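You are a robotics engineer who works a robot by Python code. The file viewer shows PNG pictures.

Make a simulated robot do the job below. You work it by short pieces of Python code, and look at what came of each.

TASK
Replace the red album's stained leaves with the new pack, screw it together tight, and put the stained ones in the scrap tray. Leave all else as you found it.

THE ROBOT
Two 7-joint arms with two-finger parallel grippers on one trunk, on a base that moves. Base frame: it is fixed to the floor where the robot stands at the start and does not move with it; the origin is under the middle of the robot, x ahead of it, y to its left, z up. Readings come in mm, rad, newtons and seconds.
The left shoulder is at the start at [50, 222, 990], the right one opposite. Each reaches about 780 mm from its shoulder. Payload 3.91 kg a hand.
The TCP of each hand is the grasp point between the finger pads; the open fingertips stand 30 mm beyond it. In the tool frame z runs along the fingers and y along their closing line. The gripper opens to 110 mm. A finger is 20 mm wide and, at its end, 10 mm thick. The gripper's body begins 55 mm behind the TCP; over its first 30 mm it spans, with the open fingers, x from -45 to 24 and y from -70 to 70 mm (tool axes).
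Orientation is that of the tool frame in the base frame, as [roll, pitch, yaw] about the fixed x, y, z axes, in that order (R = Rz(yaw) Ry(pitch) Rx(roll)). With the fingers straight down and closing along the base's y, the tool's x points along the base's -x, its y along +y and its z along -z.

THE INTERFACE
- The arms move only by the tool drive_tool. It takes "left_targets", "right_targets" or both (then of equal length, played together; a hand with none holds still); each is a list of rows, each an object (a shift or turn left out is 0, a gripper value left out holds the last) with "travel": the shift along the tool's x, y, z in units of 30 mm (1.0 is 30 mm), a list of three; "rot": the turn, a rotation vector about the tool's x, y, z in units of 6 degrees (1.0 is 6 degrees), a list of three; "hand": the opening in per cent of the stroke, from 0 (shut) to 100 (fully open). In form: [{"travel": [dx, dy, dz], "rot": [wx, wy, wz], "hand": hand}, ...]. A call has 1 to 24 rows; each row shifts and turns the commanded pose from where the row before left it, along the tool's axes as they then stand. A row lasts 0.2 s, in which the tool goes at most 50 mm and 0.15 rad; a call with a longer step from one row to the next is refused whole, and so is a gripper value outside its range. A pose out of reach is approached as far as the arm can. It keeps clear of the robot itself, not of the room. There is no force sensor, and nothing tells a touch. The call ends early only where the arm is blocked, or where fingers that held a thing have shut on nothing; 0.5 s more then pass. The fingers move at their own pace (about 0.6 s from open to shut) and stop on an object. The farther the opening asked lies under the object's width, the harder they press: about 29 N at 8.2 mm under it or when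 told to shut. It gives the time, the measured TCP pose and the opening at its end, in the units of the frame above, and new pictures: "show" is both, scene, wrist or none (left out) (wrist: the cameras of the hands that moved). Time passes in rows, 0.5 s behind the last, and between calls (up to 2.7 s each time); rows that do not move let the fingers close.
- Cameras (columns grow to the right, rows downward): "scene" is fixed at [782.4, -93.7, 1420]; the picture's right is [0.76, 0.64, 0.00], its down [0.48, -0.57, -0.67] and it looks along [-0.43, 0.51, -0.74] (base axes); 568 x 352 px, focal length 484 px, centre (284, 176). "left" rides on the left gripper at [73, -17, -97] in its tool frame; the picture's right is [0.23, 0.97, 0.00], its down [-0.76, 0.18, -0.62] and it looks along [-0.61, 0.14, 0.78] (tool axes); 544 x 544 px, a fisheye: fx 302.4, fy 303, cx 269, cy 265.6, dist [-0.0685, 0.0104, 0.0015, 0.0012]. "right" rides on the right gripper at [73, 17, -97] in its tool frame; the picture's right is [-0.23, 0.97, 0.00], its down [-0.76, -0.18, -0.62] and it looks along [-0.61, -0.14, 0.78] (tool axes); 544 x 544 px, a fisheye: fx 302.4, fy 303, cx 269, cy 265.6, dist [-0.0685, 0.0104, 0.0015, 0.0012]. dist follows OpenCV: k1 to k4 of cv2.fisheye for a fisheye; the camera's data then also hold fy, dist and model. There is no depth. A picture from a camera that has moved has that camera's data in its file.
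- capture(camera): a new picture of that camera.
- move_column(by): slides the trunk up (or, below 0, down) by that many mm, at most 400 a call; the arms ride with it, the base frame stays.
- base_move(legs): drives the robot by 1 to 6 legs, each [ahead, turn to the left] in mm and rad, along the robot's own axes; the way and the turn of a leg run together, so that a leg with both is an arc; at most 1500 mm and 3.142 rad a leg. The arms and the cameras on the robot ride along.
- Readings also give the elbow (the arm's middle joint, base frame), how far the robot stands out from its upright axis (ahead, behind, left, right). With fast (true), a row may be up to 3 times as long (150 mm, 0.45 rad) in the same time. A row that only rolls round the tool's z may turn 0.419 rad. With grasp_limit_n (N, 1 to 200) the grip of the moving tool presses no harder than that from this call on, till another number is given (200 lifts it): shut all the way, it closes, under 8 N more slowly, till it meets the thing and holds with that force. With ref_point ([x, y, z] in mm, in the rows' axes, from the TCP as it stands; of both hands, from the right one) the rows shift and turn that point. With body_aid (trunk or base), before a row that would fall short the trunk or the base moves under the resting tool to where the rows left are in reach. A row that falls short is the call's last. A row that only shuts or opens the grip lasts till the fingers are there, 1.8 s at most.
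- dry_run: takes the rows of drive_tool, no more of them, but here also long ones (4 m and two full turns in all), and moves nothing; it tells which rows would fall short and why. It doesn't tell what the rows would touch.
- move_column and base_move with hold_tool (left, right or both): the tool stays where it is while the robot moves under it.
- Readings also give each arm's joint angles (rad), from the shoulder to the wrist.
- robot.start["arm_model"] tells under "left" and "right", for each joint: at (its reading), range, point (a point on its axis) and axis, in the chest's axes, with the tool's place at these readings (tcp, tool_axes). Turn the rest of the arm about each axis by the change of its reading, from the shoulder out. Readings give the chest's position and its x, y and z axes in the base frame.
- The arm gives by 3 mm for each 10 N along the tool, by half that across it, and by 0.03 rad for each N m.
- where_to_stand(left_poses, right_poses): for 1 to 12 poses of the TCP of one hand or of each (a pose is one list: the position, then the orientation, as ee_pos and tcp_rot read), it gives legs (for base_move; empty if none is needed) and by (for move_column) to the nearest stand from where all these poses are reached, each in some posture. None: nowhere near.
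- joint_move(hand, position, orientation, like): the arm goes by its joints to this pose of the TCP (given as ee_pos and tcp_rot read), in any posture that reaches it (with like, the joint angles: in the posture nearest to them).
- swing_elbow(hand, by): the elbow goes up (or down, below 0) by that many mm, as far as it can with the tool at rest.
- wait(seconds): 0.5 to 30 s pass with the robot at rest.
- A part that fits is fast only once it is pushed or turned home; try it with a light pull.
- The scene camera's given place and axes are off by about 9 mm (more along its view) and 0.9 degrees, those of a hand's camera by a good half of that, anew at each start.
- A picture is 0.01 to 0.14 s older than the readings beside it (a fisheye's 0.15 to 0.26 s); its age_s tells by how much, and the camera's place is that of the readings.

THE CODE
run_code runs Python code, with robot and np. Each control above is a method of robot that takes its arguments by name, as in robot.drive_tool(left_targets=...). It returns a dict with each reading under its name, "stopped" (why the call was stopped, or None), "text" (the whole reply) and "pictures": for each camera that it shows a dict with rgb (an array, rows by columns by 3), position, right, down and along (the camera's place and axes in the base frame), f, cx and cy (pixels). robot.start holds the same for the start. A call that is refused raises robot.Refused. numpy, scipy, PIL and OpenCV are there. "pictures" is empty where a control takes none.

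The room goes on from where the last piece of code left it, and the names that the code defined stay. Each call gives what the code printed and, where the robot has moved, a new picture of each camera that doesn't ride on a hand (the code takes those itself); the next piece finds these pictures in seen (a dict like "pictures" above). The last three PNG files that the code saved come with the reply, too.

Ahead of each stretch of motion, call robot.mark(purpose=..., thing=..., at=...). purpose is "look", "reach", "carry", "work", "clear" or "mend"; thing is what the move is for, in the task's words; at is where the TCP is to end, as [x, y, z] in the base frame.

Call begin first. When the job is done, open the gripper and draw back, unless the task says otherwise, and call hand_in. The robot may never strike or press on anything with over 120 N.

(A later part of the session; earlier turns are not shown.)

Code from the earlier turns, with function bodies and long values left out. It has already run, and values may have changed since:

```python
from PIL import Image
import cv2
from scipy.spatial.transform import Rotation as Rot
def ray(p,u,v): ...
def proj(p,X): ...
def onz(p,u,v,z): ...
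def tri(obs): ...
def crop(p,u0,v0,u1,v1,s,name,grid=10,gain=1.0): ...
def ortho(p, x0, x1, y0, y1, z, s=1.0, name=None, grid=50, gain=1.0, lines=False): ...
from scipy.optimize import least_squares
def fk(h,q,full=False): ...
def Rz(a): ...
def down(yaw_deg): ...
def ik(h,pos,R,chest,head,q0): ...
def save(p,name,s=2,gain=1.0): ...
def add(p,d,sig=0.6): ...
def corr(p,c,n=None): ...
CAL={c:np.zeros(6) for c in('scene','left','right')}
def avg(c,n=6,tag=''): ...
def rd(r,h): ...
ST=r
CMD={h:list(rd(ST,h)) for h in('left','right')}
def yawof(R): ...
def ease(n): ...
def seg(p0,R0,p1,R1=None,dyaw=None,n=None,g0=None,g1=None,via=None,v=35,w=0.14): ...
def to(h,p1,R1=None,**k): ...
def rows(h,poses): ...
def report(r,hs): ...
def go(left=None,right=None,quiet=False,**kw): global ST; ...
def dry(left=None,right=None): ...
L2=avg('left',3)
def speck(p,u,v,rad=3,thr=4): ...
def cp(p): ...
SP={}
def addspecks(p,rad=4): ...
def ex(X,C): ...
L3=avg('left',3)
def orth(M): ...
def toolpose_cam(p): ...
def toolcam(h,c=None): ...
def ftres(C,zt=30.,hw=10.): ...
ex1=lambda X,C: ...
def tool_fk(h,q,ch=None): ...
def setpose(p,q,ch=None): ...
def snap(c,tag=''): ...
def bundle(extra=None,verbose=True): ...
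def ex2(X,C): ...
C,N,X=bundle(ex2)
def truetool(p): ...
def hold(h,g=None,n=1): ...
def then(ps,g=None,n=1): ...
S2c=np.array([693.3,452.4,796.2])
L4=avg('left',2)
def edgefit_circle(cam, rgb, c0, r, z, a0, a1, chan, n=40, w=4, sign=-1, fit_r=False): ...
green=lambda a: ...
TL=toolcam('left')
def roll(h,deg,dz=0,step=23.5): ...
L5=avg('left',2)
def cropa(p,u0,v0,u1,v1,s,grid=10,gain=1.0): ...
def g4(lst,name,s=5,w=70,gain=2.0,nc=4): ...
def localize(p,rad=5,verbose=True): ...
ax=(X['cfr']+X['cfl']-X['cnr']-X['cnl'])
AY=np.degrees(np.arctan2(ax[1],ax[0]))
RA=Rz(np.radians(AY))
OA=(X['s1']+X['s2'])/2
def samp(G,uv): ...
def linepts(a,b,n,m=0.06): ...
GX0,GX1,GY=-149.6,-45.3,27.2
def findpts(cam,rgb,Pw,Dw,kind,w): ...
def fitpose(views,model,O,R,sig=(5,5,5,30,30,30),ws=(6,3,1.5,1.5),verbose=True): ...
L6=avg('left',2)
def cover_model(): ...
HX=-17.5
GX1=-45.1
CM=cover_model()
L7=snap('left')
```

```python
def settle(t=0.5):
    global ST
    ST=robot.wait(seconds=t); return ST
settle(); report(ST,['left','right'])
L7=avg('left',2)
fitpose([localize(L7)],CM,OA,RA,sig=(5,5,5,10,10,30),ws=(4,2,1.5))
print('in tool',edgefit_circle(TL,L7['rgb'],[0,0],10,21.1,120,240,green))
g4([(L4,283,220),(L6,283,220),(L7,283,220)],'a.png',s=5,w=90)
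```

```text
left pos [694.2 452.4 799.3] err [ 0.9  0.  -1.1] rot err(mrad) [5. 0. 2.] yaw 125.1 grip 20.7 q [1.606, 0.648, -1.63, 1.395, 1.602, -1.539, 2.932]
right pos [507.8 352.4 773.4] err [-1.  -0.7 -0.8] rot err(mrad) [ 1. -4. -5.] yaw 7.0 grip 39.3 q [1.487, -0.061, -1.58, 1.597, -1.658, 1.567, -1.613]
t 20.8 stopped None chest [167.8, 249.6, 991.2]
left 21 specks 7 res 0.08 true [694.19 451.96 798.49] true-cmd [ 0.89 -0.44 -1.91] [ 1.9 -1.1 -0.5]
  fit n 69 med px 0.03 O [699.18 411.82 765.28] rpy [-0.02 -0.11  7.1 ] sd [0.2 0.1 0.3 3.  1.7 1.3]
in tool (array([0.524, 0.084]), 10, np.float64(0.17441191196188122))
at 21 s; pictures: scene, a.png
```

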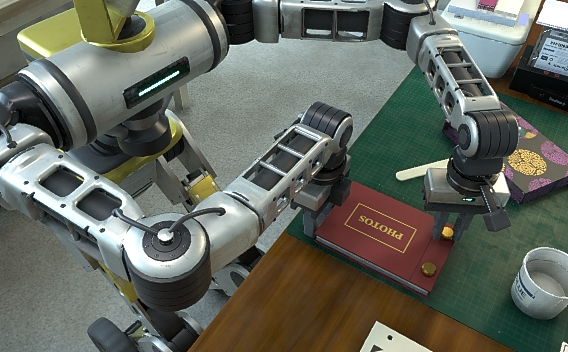

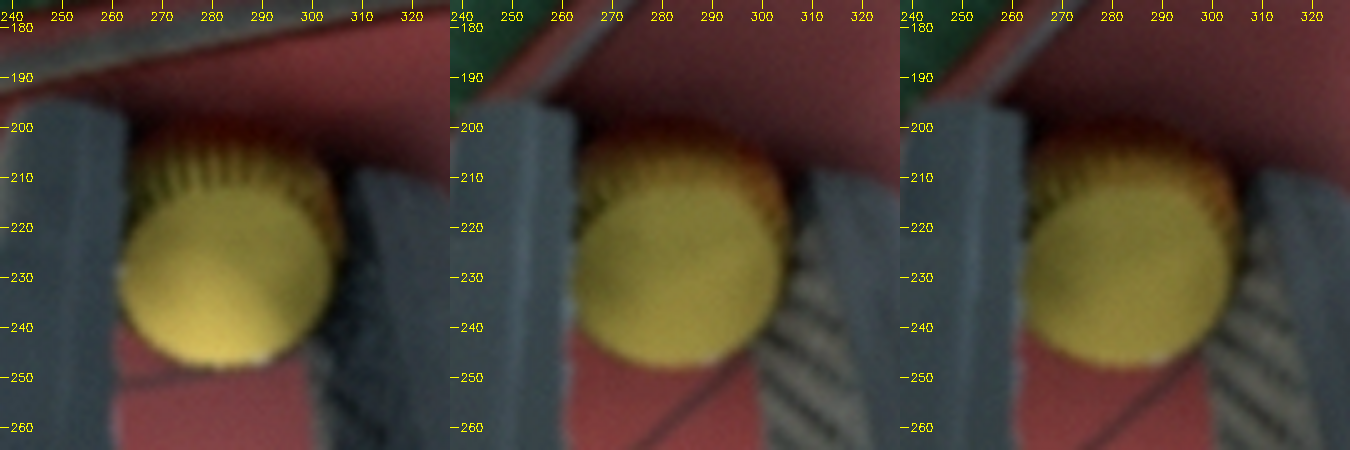

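```python
def rollp(p,R,deg,dz=0,step=23.5,g=None):
    n=int(np.ceil(abs(deg)/step))+1
    v=np.ones(n);v[0]=v[-1]=0.5; ts=np.cumsum(v)/v.sum()
    return [(p+np.array([0,0,dz*t]),Rz(np.radians(deg*t))@R,g) for t in ts]
class Path(list):
    def __init__(s,h): super().__init__(); s.h=h
    @property
    def at(s): return (s[-1][0],s[-1][1]) if len(s) else (CMD[s.h][0].copy(),CMD[s.h][1].copy())
    def to(s,p,R=None,g=None,**k): s.extend(seg(*s.at,p,R,g1=g,**k)); return s
    def by(s,d,R=None,g=None,**k): return s.to(s.at[0]+np.array(d,float),R,g,**k)
    def roll(s,deg,dz=0,**k): s.extend(rollp(*s.at,deg,dz,**k)); return s
    def grip(s,g): s.append((*s.at,g)); return s
    def rest(s,n=2): s.extend([(*s.at,None)]*n); return s
go(Path('left').by([0,0,-2.9],n=1).grip(32).roll(-333).grip(0),quiet=True)
go(Path('left').roll(333,1.4).by([0,0,3],n=1).rest())
L8=avg('left',2)
fitpose([localize(L8)],CM,OA,RA,sig=(5,5,5,10,10,30),ws=(4,2,1.5))
print('in tool',edgefit_circle(TL,L8['rgb'],[0,0],10,21.1,120,240,green))
g4([(L4,283,220),(L7,283,220),(L8,283,220)],'a.png',s=5,w=90)
```

```text
left pos [694.3 453.3 799.6] err [ 1.   0.9 -2.3] rot err(mrad) [ 5. -2.  6.] yaw 125.3 grip 21.0 q [1.604, 0.648, -1.627, 1.395, 1.599, -1.541, 2.937]
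t 29.3 stopped None chest [168.3, 250.2, 990.5]
left 22 specks 7 res 0.04 true [694.64 452.02 798.91] true-cmd [ 1.34 -0.38 -2.99] [ 2.6 -2.6  2.1]
  fit n 70 med px 0.08 O [699.46 412.39 765.11] rpy [ 0.02 -0.08  7.24] sd [0.2 0.1 0.3 3.1 1.8 1.4]
in tool (array([-0.162,  0.289]), 10, np.float64(0.12819628058579813))
at 29 s; pictures: scene, a.png
```

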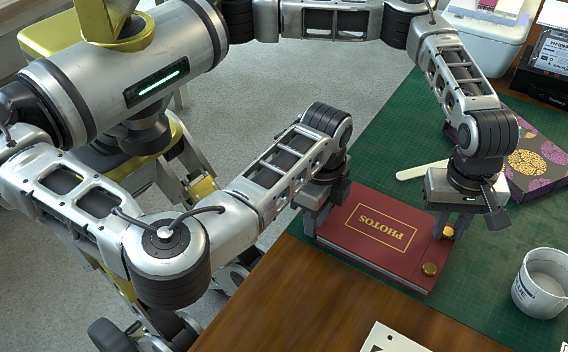

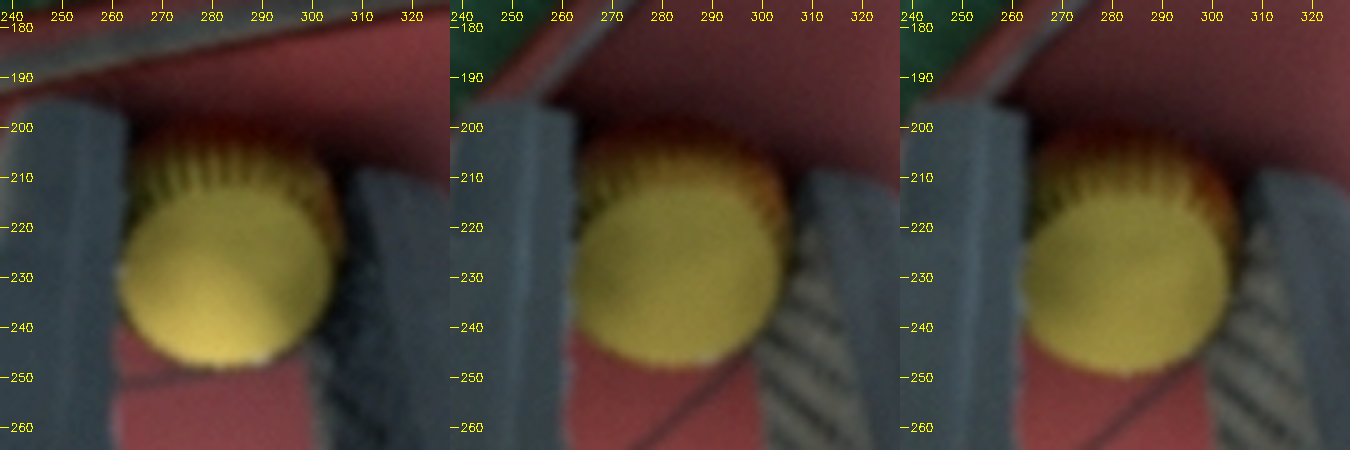

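```python
go(Path('left').by([0,0,-3.0],n=1).grip(32).roll(-333).grip(0),quiet=True)
La=snap('left'); fitpose([localize(La)],CM,OA,RA,sig=(5,5,1,3,3,30),ws=(3,2,1.5)); print('in tool',edgefit_circle(TL,La['rgb'],[0,0],10,21.1,120,240,green))
go(Path('left').roll(333,1.4).by([0,0,3],n=1).rest())
L9=avg('left',2)
fitpose([localize(L9)],CM,OA,RA,sig=(5,5,5,10,10,30),ws=(4,2,1.5))
print('in tool',edgefit_circle(TL,L9['rgb'],[0,0],10,21.1,120,240,green))
g4([(L4,283,220),(La,283,220),(L9,283,220),(snap('scene'),440,245)],'a.png',s=5,w=90)
```

```text
left 23 specks 8 res 0.07 true [694.21 452.05 798.61] true-cmd [ 0.91 -0.35 -0.29] [ 2.1 -3.4 -0.9]
  fit n 35 med px 0.07 O [700.61 413.06 766.15] rpy [0.04 0.01 7.1 ] sd [0.4 0.3 0.6 2.7 3.  2. ]
in tool (array([0.724, 0.108]), 10, np.float64(0.26326043416829137))
left pos [693.2 453.7 801.1] err [-0.1  1.3 -2.2] rot err(mrad) [ 5. -1.  6.] yaw 125.3 grip 20.9 q [1.595, 0.649, -1.611, 1.396, 1.588, -1.55, 2.941]
t 37.9 stopped None chest [168.4, 249.2, 992.5]
left 24 specks 7 res 0.06 true [694.14 451.64 800.02] true-cmd [ 0.84 -0.76 -3.28] [ 4.9 -2.7  5.6]
  fit n 69 med px 0.09 O [699.09 411.83 764.48] rpy [ 0.02 -0.04  7.18] sd [0.2 0.1 0.3 3.  1.8 1.3]
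in tool (array([0.519, 0.038]), 10, np.float64(0.1832922383356097))
at 38 s; pictures: scene, a.png
```

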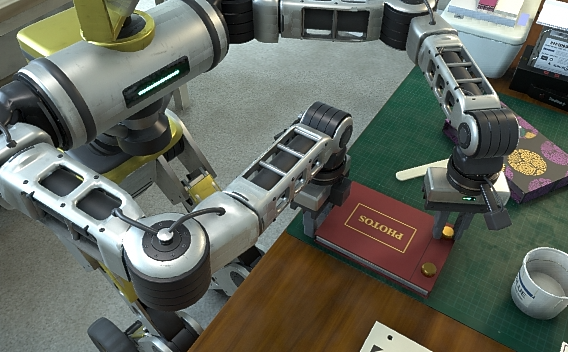

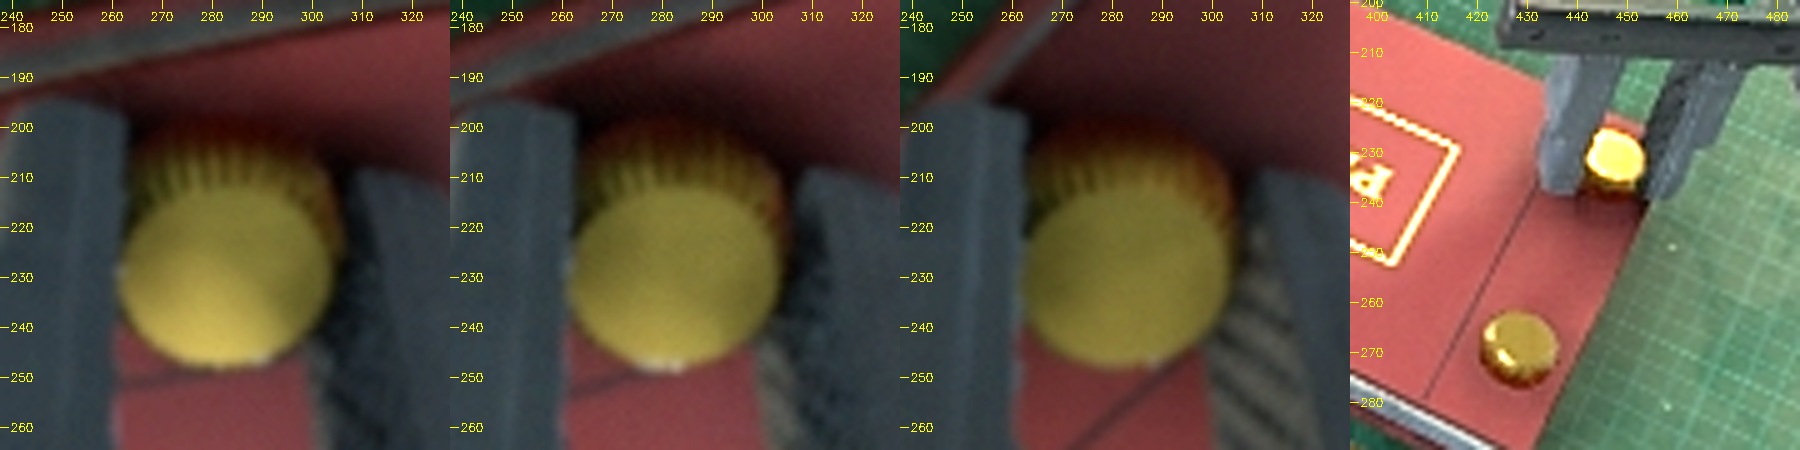

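```python
go(Path('left').by([0,0,4],n=2).rest())
L9=avg('left',2)
fitpose([localize(L9)],CM,OA,RA,sig=(5,5,5,10,10,30),ws=(5,3,2,1.5))
print('in tool',edgefit_circle(TL,L9['rgb'],[0,0],10,21.1,120,240,green),'fk',L9['tool'][0])
g4([(L4,283,220),(L9,283,220),(snap('scene'),440,245)],'a.png',s=5,w=90)
```

```text
left pos [693.5 453.8 804.2] err [ 0.2  1.4 -3.1] rot err(mrad) [ 5. -1.  5.] yaw 125.3 grip 20.9 q [1.642, 0.646, -1.667, 1.396, 1.632, -1.531, 2.939]
t 38.9 stopped None chest [167.6, 248.7, 990.5]
left 26 specks 7 res 0.04 true [694.93 451.96 805.63] true-cmd [ 1.63 -0.44 -1.67] [ 4.5 -2.6  4.2]
  fit n 68 med px 0.09 O [699.98 412.24 769.6 ] rpy [ 0.43 -1.02  7.13] sd [0.2 0.1 0.3 3.  1.8 1.4]
in tool (array([ 0.64 , -0.385]), 10, np.float64(0.22769856323549043)) fk [692.678 452.851 805.431]
at 39 s; pictures: scene, a.png
```

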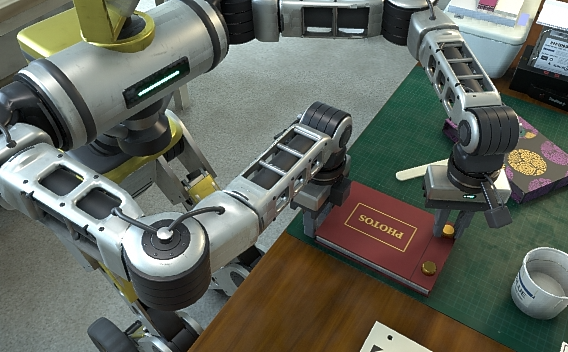

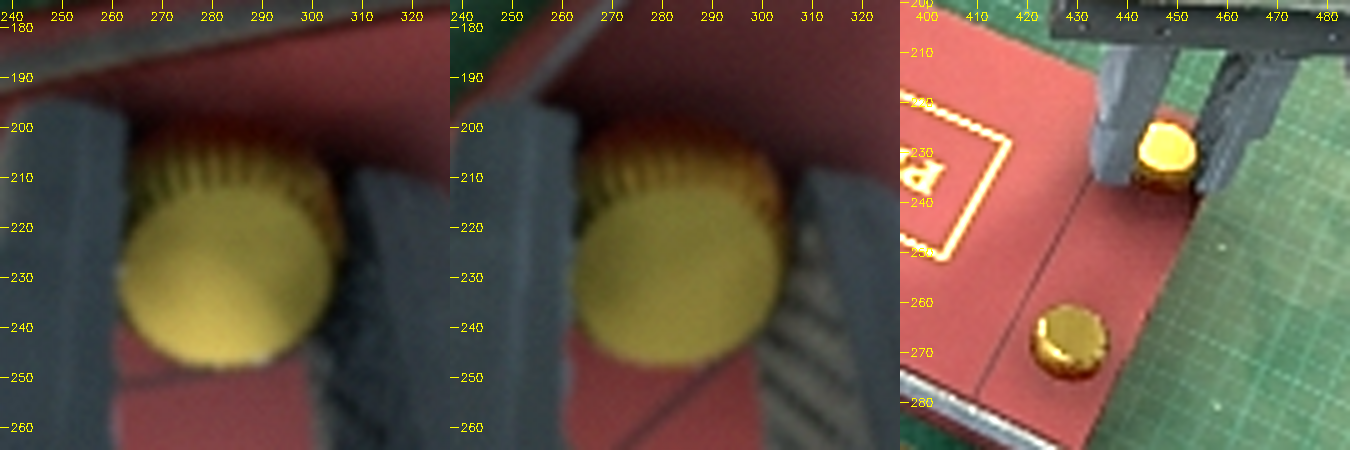

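```python
def check_free(tag='a.png'):
    p=avg('left',2); q=localize(p)
    best=None
    o,R=fitpose([q],CM,OA+[0,0,2],RA,sig=(5,5,5,15,15,30),ws=(5,3,2,1.5))
    print('tool-cover %.1f'%(truetool(p)[0][2]-o[2]),'in tool',edgefit_circle(TL,p['rgb'],[0,0],10,21.1,120,240,green)[0])
    g4([(L4,283,220),(p,283,220),(snap('scene'),440,245)],tag,s=5,w=90)
    return p
go(Path('left').by([0,0,-7.3],n=2).grip(32).roll(-333).grip(0),quiet=True)
go(Path('left').roll(333,1.5).by([0,0,5],n=2).rest())
L10=check_free()
```

```text
left pos [694.8 454.  804.6] err [ 1.5  1.6 -1.9] rot err(mrad) [ 4. -0.  1.] yaw 125.1 grip 20.8 q [1.607, 0.648, -1.628, 1.395, 1.602, -1.545, 2.932]
t 47.9 stopped None chest [168.5, 249.3, 994.6]
left 28 specks 7 res 0.05 true [694.71 451.9  803.83] true-cmd [ 1.41 -0.5  -2.67] [ 5.8 -0.3 -0.6]
  fit n 69 med px 0.08 O [699.44 412.57 767.28] rpy [ 0.31 -0.49  7.29] sd [0.2 0.1 0.3 3.3 1.8 1.4]
tool-cover 36.6 in tool [-0.023  0.349]
at 48 s; pictures: scene, a.png
```

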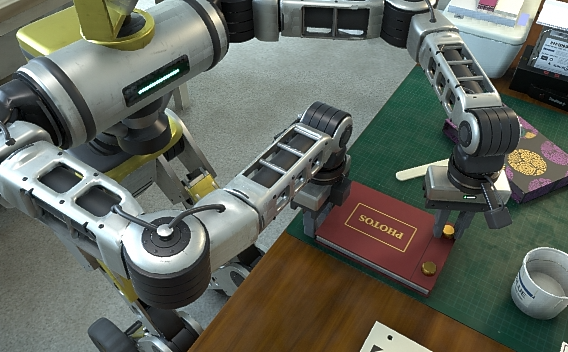

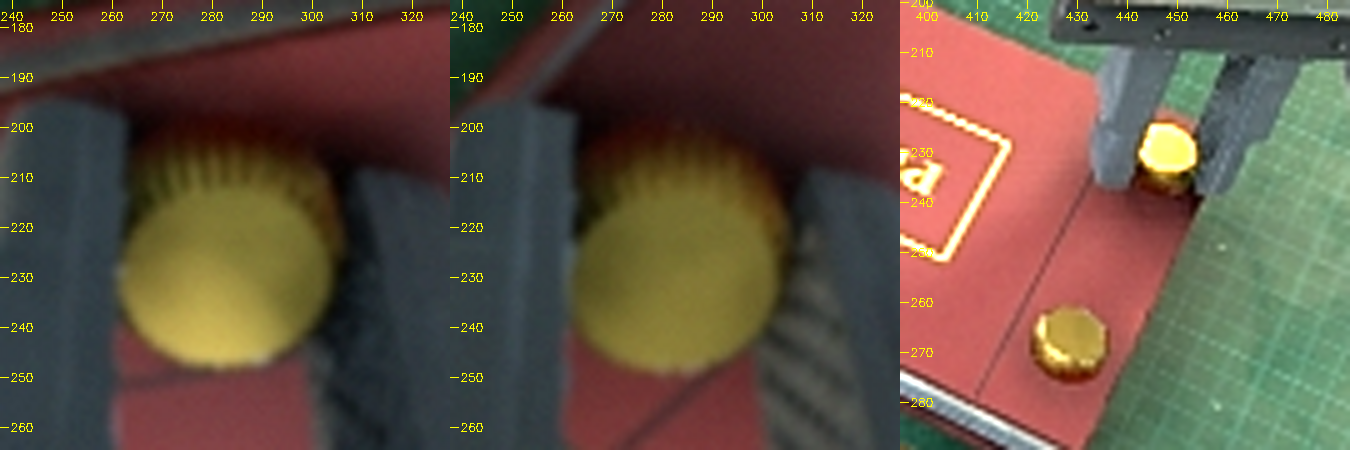

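```python
go(Path('left').by([0,0,-5.2],n=2).grip(32).roll(-333).grip(0),quiet=True)
go(Path('left').roll(333,1.5).by([0,0,5],n=2).rest())
L11=check_free()
```

```text
left pos [693.8 452.4 808. ] err [0.5 0.  0.2] rot err(mrad) [-1.  3.  6.] yaw 125.3 grip 20.5 q [1.621, 0.644, -1.627, 1.388, 1.616, -1.555, 2.936]
t 56.9 stopped None chest [168.2, 249.7, 990.4]
left 30 specks 7 res 0.07 true [695.14 451.54 806.92] true-cmd [ 1.84 -0.86 -0.88] [0.4 2.2 6.2]
  fit n 69 med px 0.04 O [698.75 412.62 764.34] rpy [-0.2   0.16  7.39] sd [0.2 0.1 0.3 3.4 1.9 1.4]
tool-cover 42.6 in tool [ 0.469 -0.321]
at 57 s; pictures: scene, a.png
```

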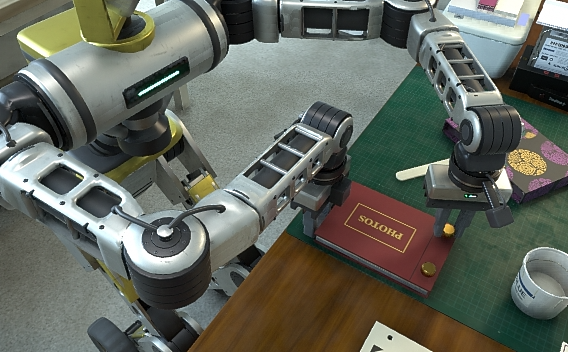

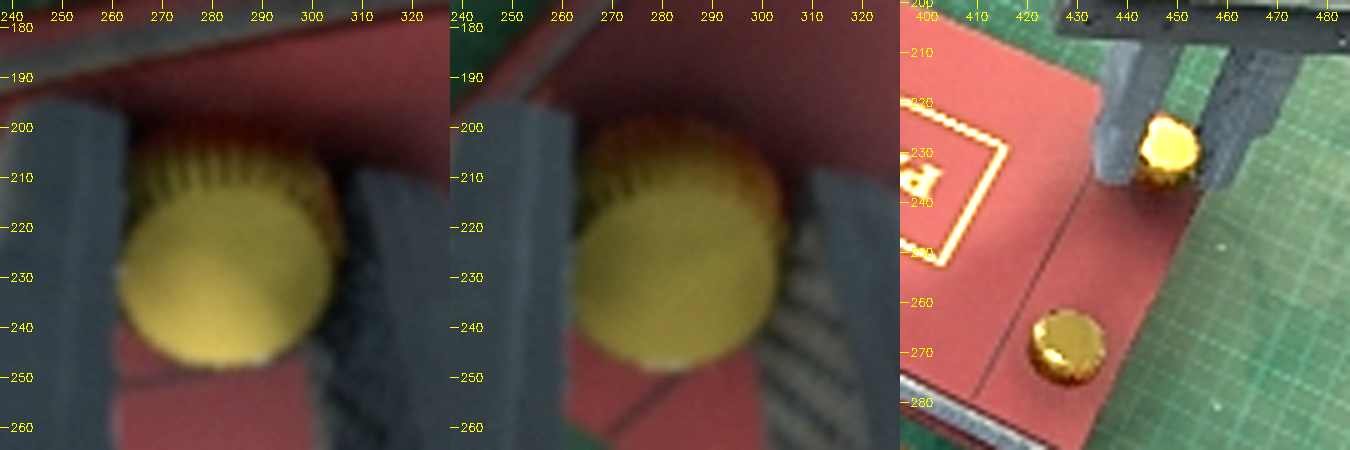

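```python
robot.mark(purpose='carry',thing="red album's left screw",at=[672,535,775])
go(Path('left').by([0,0,22],n=2).to([672,535,815],down(-80),dyaw=-205,via=[[690,470,845],[672,535,840]],w=0.36).rest(),fast=True)
L12=avg('left',3);S4=avg('scene',4)
localize(L12)
save(L12,'left.png',gain=1.6)
crop(S4,400,150,510,300,7,'a.png',gain=1.3)
```

```text
left pos [670.8 536.7 816.8] err [-1.2  1.7  1.8] rot err(mrad) [2. 3. 2.] yaw -79.9 grip 20.5 q [1.613, 0.878, -1.583, 1.491, 1.597, -1.595, -0.778]
t 60.2 stopped None chest [168.2, 249.7, 990.3]
left 32 specks 7 res 0.07 true [671.88 536.67 815.89] true-cmd [-0.12  1.67  0.89] [-0.2  2.   5.7]
at 60 s; pictures: scene, left.png, a.png
```

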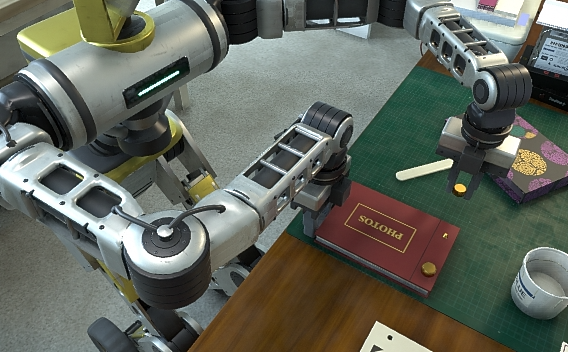

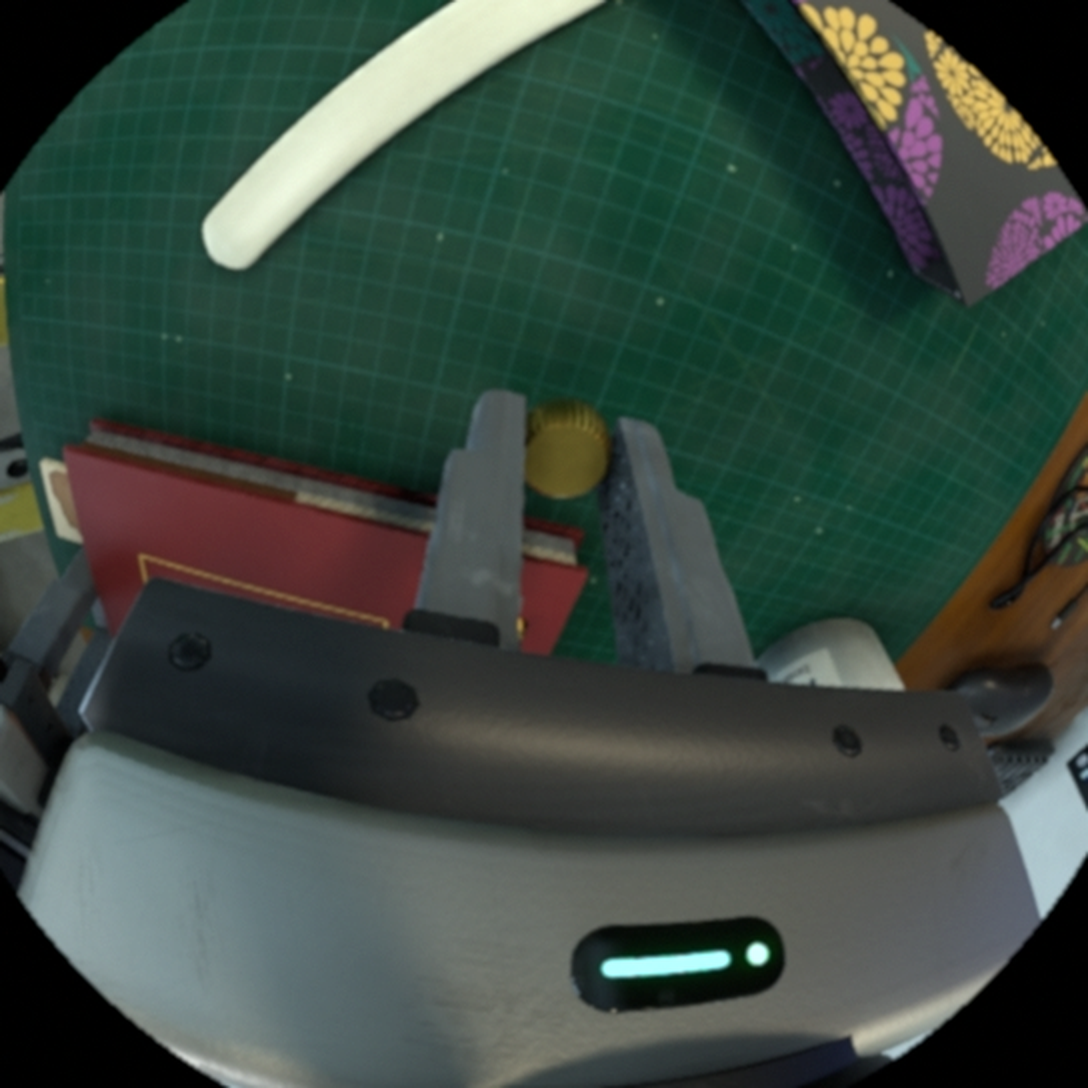

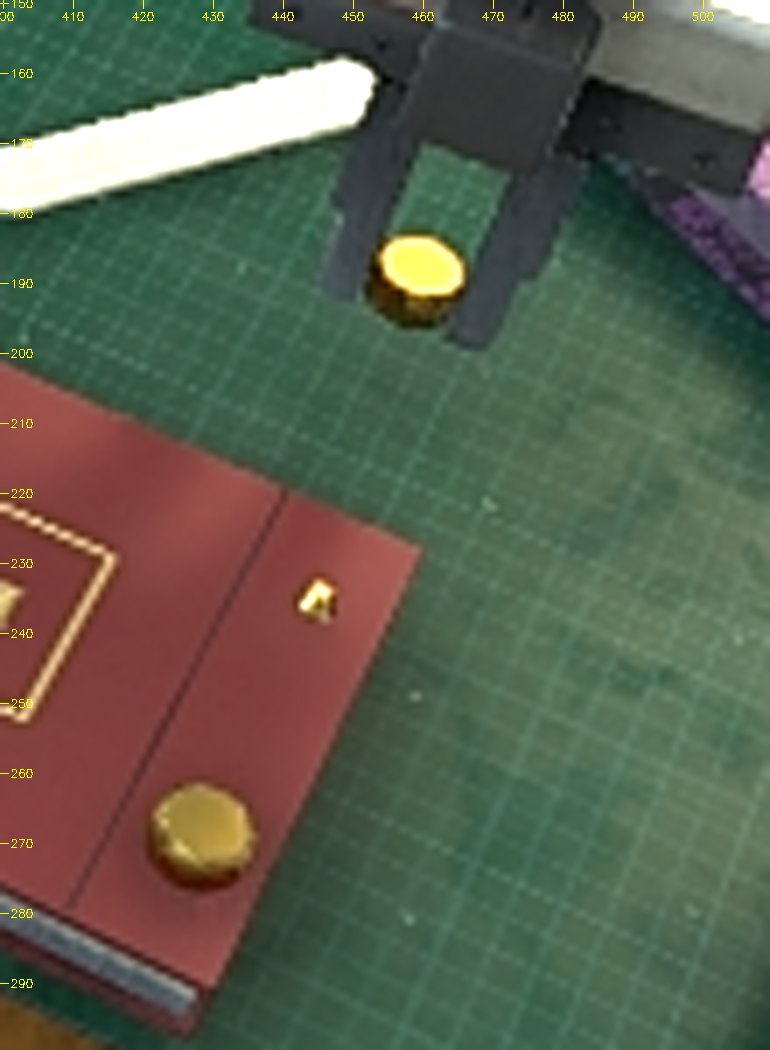

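```python
go(Path('left').to([672,535,771.3],v=20).rest(1).grip(44),quiet=True)
La=snap('left');localize(La); print('in tool',edgefit_circle(TL,La['rgb'],[0,0],10,21.1,120,240,lambda a:a[...,0])[0])
NUT2=edgefit_circle(cp(La),La['rgb'],truetool(La)[0][:2],10,751.3,-150,-10,lambda a:a[...,0]);print(NUT2)
S1c=np.array([703.2,372.8,796.0])
robot.mark(purpose='reach',thing="red album's right screw",at=list(S1c))
go(Path('left').by([0,0,25],n=1).to(S1c+[0,0,24],down(-208),dyaw=-128,via=[[672,535,850],[695,420,840]],w=0.3).rest(),fast=True)
L13=avg('left',3);q=localize(L13)
fitpose([q],CM,OA,RA,sig=(5,5,.5,3,3,30),ws=(3,2,1.5))
print(edgefit_circle(q,L13['rgb'],X['s1'][:2],10,775.4,0,350,green,fit_r=True))
save(L13,'left.png',gain=1.6);crop(L13,100,170,320,290,6,'a.png',gain=1.8)
```

```text
left 34 specks 8 res 0.1 true [671.97 535.92 772.74] true-cmd [-0.03  0.92  1.44] [-1.   1.8  1.7]
in tool [-0.073  0.294]
(array([672.369, 535.68 ]), 10, np.float64(0.16555343151773894))
left pos [703.3 373.4 820.7] err [0.1 0.6 0.7] rot err(mrad) [1. 1. 3.] yaw 152.2 grip 43.8 q [1.604, 0.429, -1.552, 1.272, 1.59, -1.613, -2.779]
t 64.7 stopped None chest [168.1, 249.1, 989.6]
left 35 specks 7 res 0.04 true [704.25 372.36 821.37] true-cmd [ 1.05 -0.44  1.37] [-3.3 -1.4  0.5]
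  fit n 34 med px 0.08 O [699.56 412.45 764.64] rpy [-0.05  0.75  7.32] sd [0.3 0.2 0.5 5.8 6.1 3.2]
(array([704.041, 373.001]), np.float64(9.500965545216479), np.float64(0.16689882445731108))
at 65 s; pictures: scene, left.png, a.png
```

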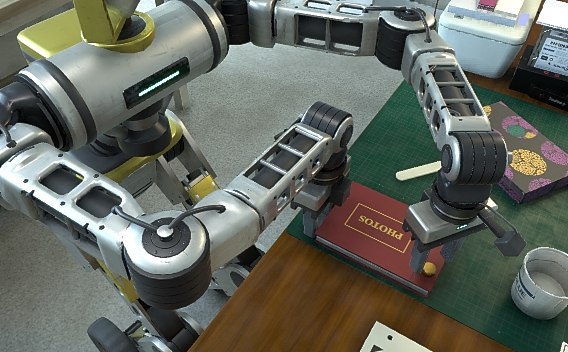

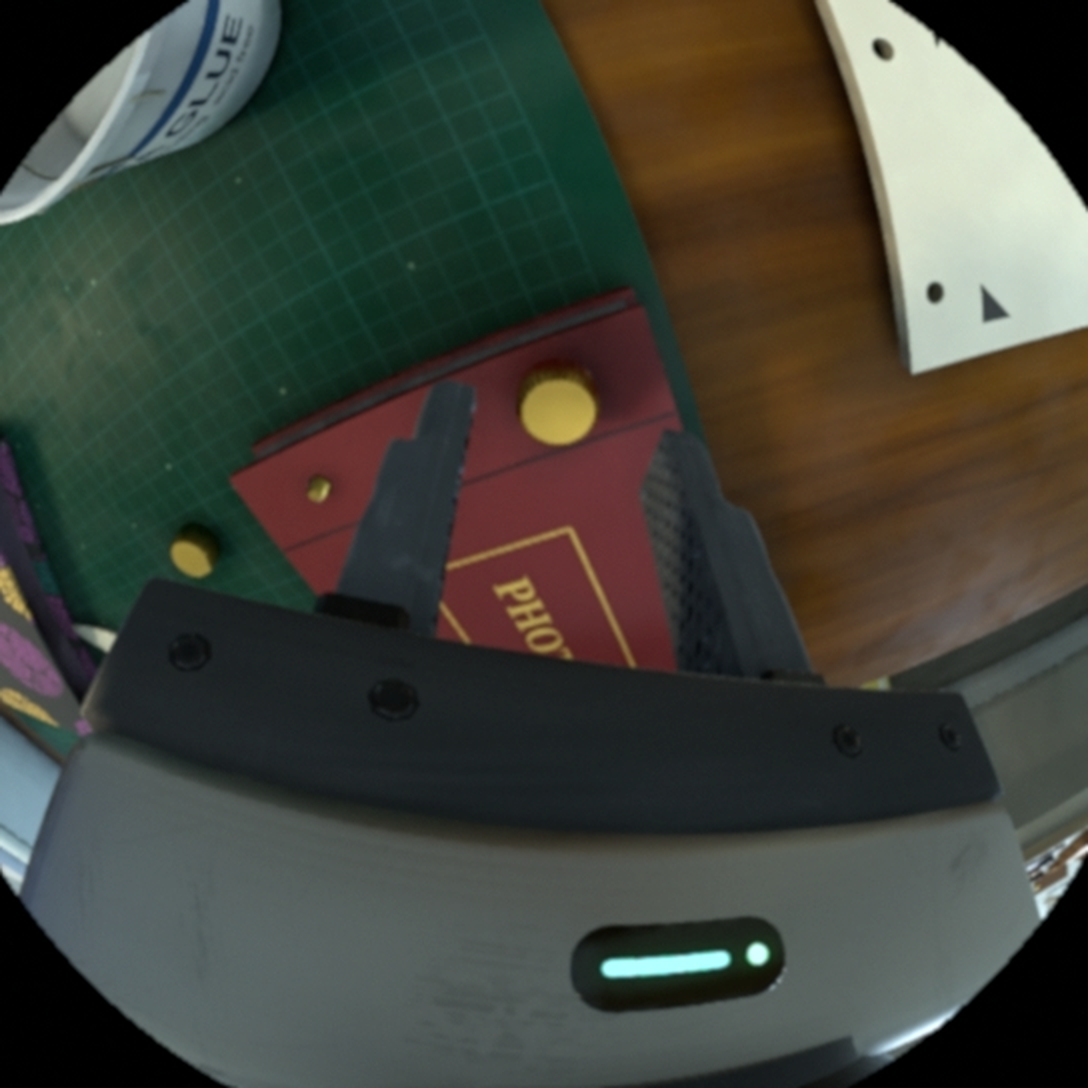

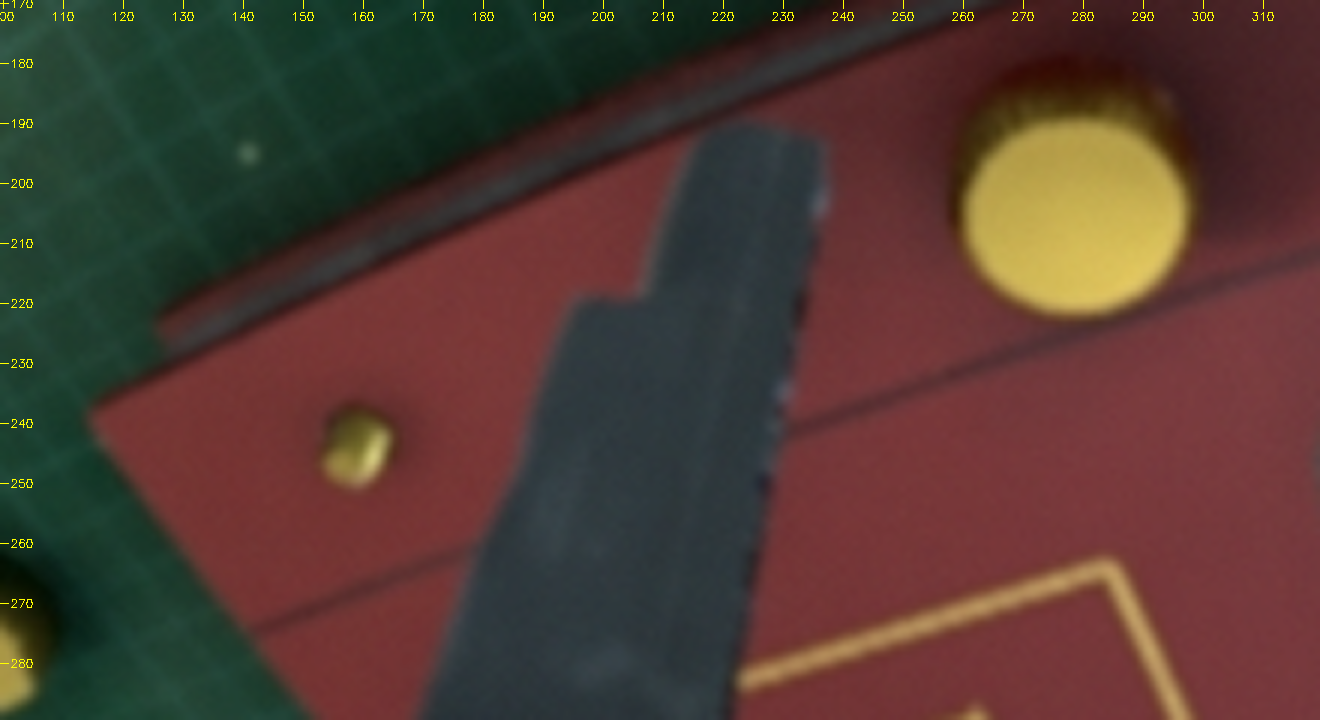

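```python
S1c=np.array([703.1,373.3,795.4])
go(Path('left').to(S1c,g=34,v=15).grip(0),quiet=True)
La=snap('left');localize(La); print('in tool',edgefit_circle(TL,La['rgb'],[0,0],10,21.1,120,240,green)[0],ST['left_grip_width'])
assert 19.5<ST['left_grip_width']<22
robot.mark(purpose='work',thing="red album's right screw",at=list(S1c+[0,0,12]))
go(Path('left').roll(328,1.8),quiet=True)
for k in range(4):
    a=330 if k<3 else 337
    go(Path('left').grip(32).roll(-a).grip(0),quiet=True)
    La=snap('left'); print(k,'in tool',edgefit_circle(TL,La['rgb'],[0,0],10,21.1,120,240,green)[0],ST['left_grip_width'],ST['left_joint angles'][6])
    assert 19.5<ST['left_grip_width']<22
    P_=Path('left').roll(a,1.4)
    if k==3: P_.by([0,0,6],n=2).rest()
    go(P_,quiet=k<3)
L14=check_free()
save(L14,'left.png',gain=1.5)
```

```text
left 36 specks 7 res 0.06 true [704.2  373.06 796.69] true-cmd [ 1.1  -0.24  1.29] [-0.3  1.2  0. ]
in tool [0.436 0.499] 20.6
0 in tool [-0.169  0.276] 20.7 -2.819
1 in tool [-0.551  0.471] 20.9 -2.813
2 in tool [-0.227  0.304] 20.9 -2.813
3 in tool [ 1.488 -0.26 ] 20.8 -2.934
left pos [703.7 372.8 808.3] err [ 0.6 -0.5 -0.5] rot err(mrad) [ 6. -1.  4.] yaw 120.2 grip 20.8 q [1.588, 0.428, -1.576, 1.272, 1.581, -1.581, 2.95]
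t 102.5 stopped None chest [168.1, 249.6, 991.9]
left 41 specks 5 res 0.05 true [704.22 371.71 807.86] true-cmd [ 1.12 -1.59 -0.94] [ 6.  -1.   2.2]
  fit n 27 med px 0.05 O [699.09 412.01 763.89] rpy [-0.03  0.06  7.28] sd [0.4 0.5 0.7 6.7 3.7 3.7]
tool-cover 44.0 in tool [ 1.45  -0.583]
at 103 s; pictures: scene, a.png, left.png
```

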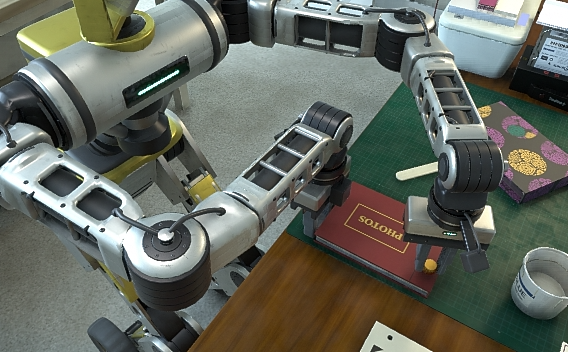

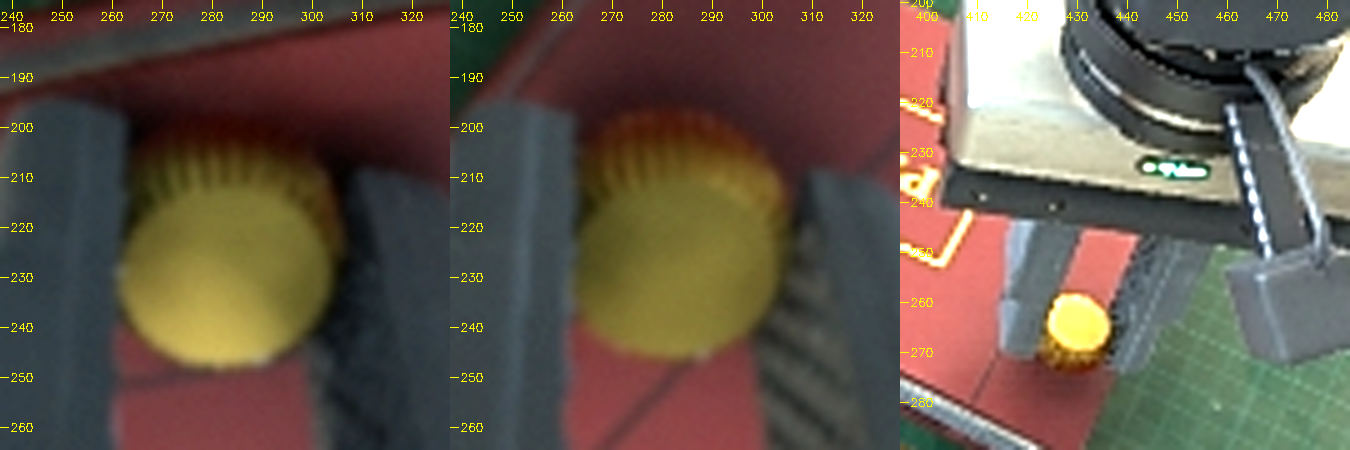

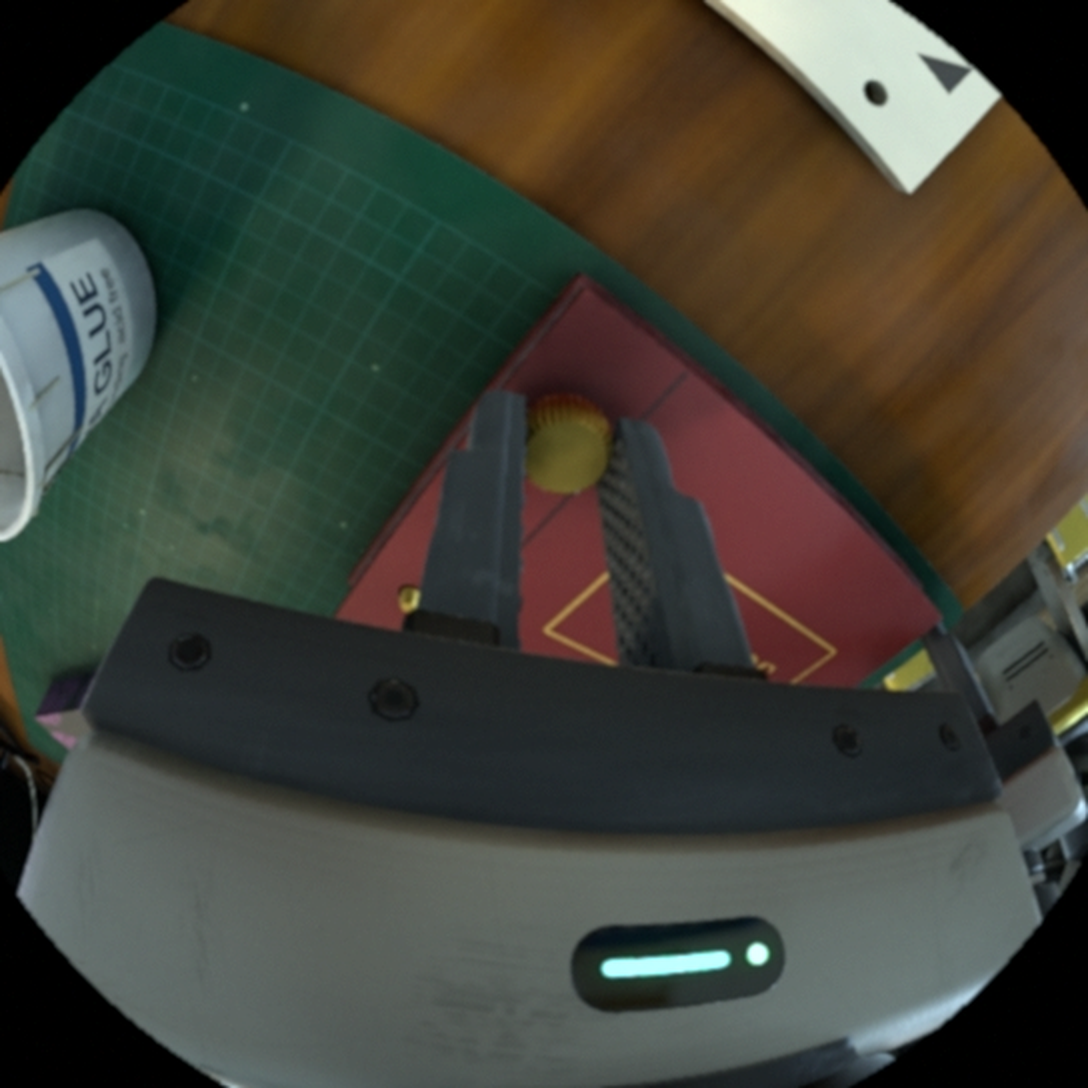

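```python
robot.mark(purpose='carry',thing="red album's right screw",at=[726,541,773])
go(Path('left').by([0,0,16],n=1).to([726,541,795],down(80),dyaw=-40,via=[[705,400,840],[726,541,840]]).to([726,541,772.2],v=15).rest(1),quiet=True)
La=snap('left');localize(La); print('in tool',edgefit_circle(TL,La['rgb'],[0,0],10,21.1,120,240,lambda a:a[...,0])[0])
go(Path('left').grip(36),quiet=True)
L15=avg('left',2);localize(L15)
NUT1=edgefit_circle(cp(L15),L15['rgb'],truetool(L15)[0][:2],10,751.3,10,150,lambda a:a[...,0]);print(NUT1)
R6=avg('right',4);localize(R6);S5=avg('scene',4)
crop(R6,340,160,500,290,7,'a.png',gain=1.8)
crop(L12,10,190,170,300,7,'b.png',gain=2)
crop(L13,395,0,544,200,5,'c.png',gain=1.3)
```

```text
left 43 specks 8 res 0.11 true [725.4  539.07 778.85] true-cmd [-0.6  -1.93  6.65] [-0.7  0.6 -0.8]
in tool [ 1.526 -0.136]
left 44 specks 8 res 0.11 true [725.9  538.68 772.58] true-cmd [-0.1  -2.32  0.38] [ 0.1 -1.4 -1.6]
(array([725.276, 538.257]), 10, np.float64(0.14418579347016447))
right 45 specks 3 res 0.04 true [507.99 353.36 772.36] true-cmd [-0.81  0.26 -1.84] [-0.1 -2.9 -4.1]
at 106 s; pictures: scene, a.png, b.png, c.png
```

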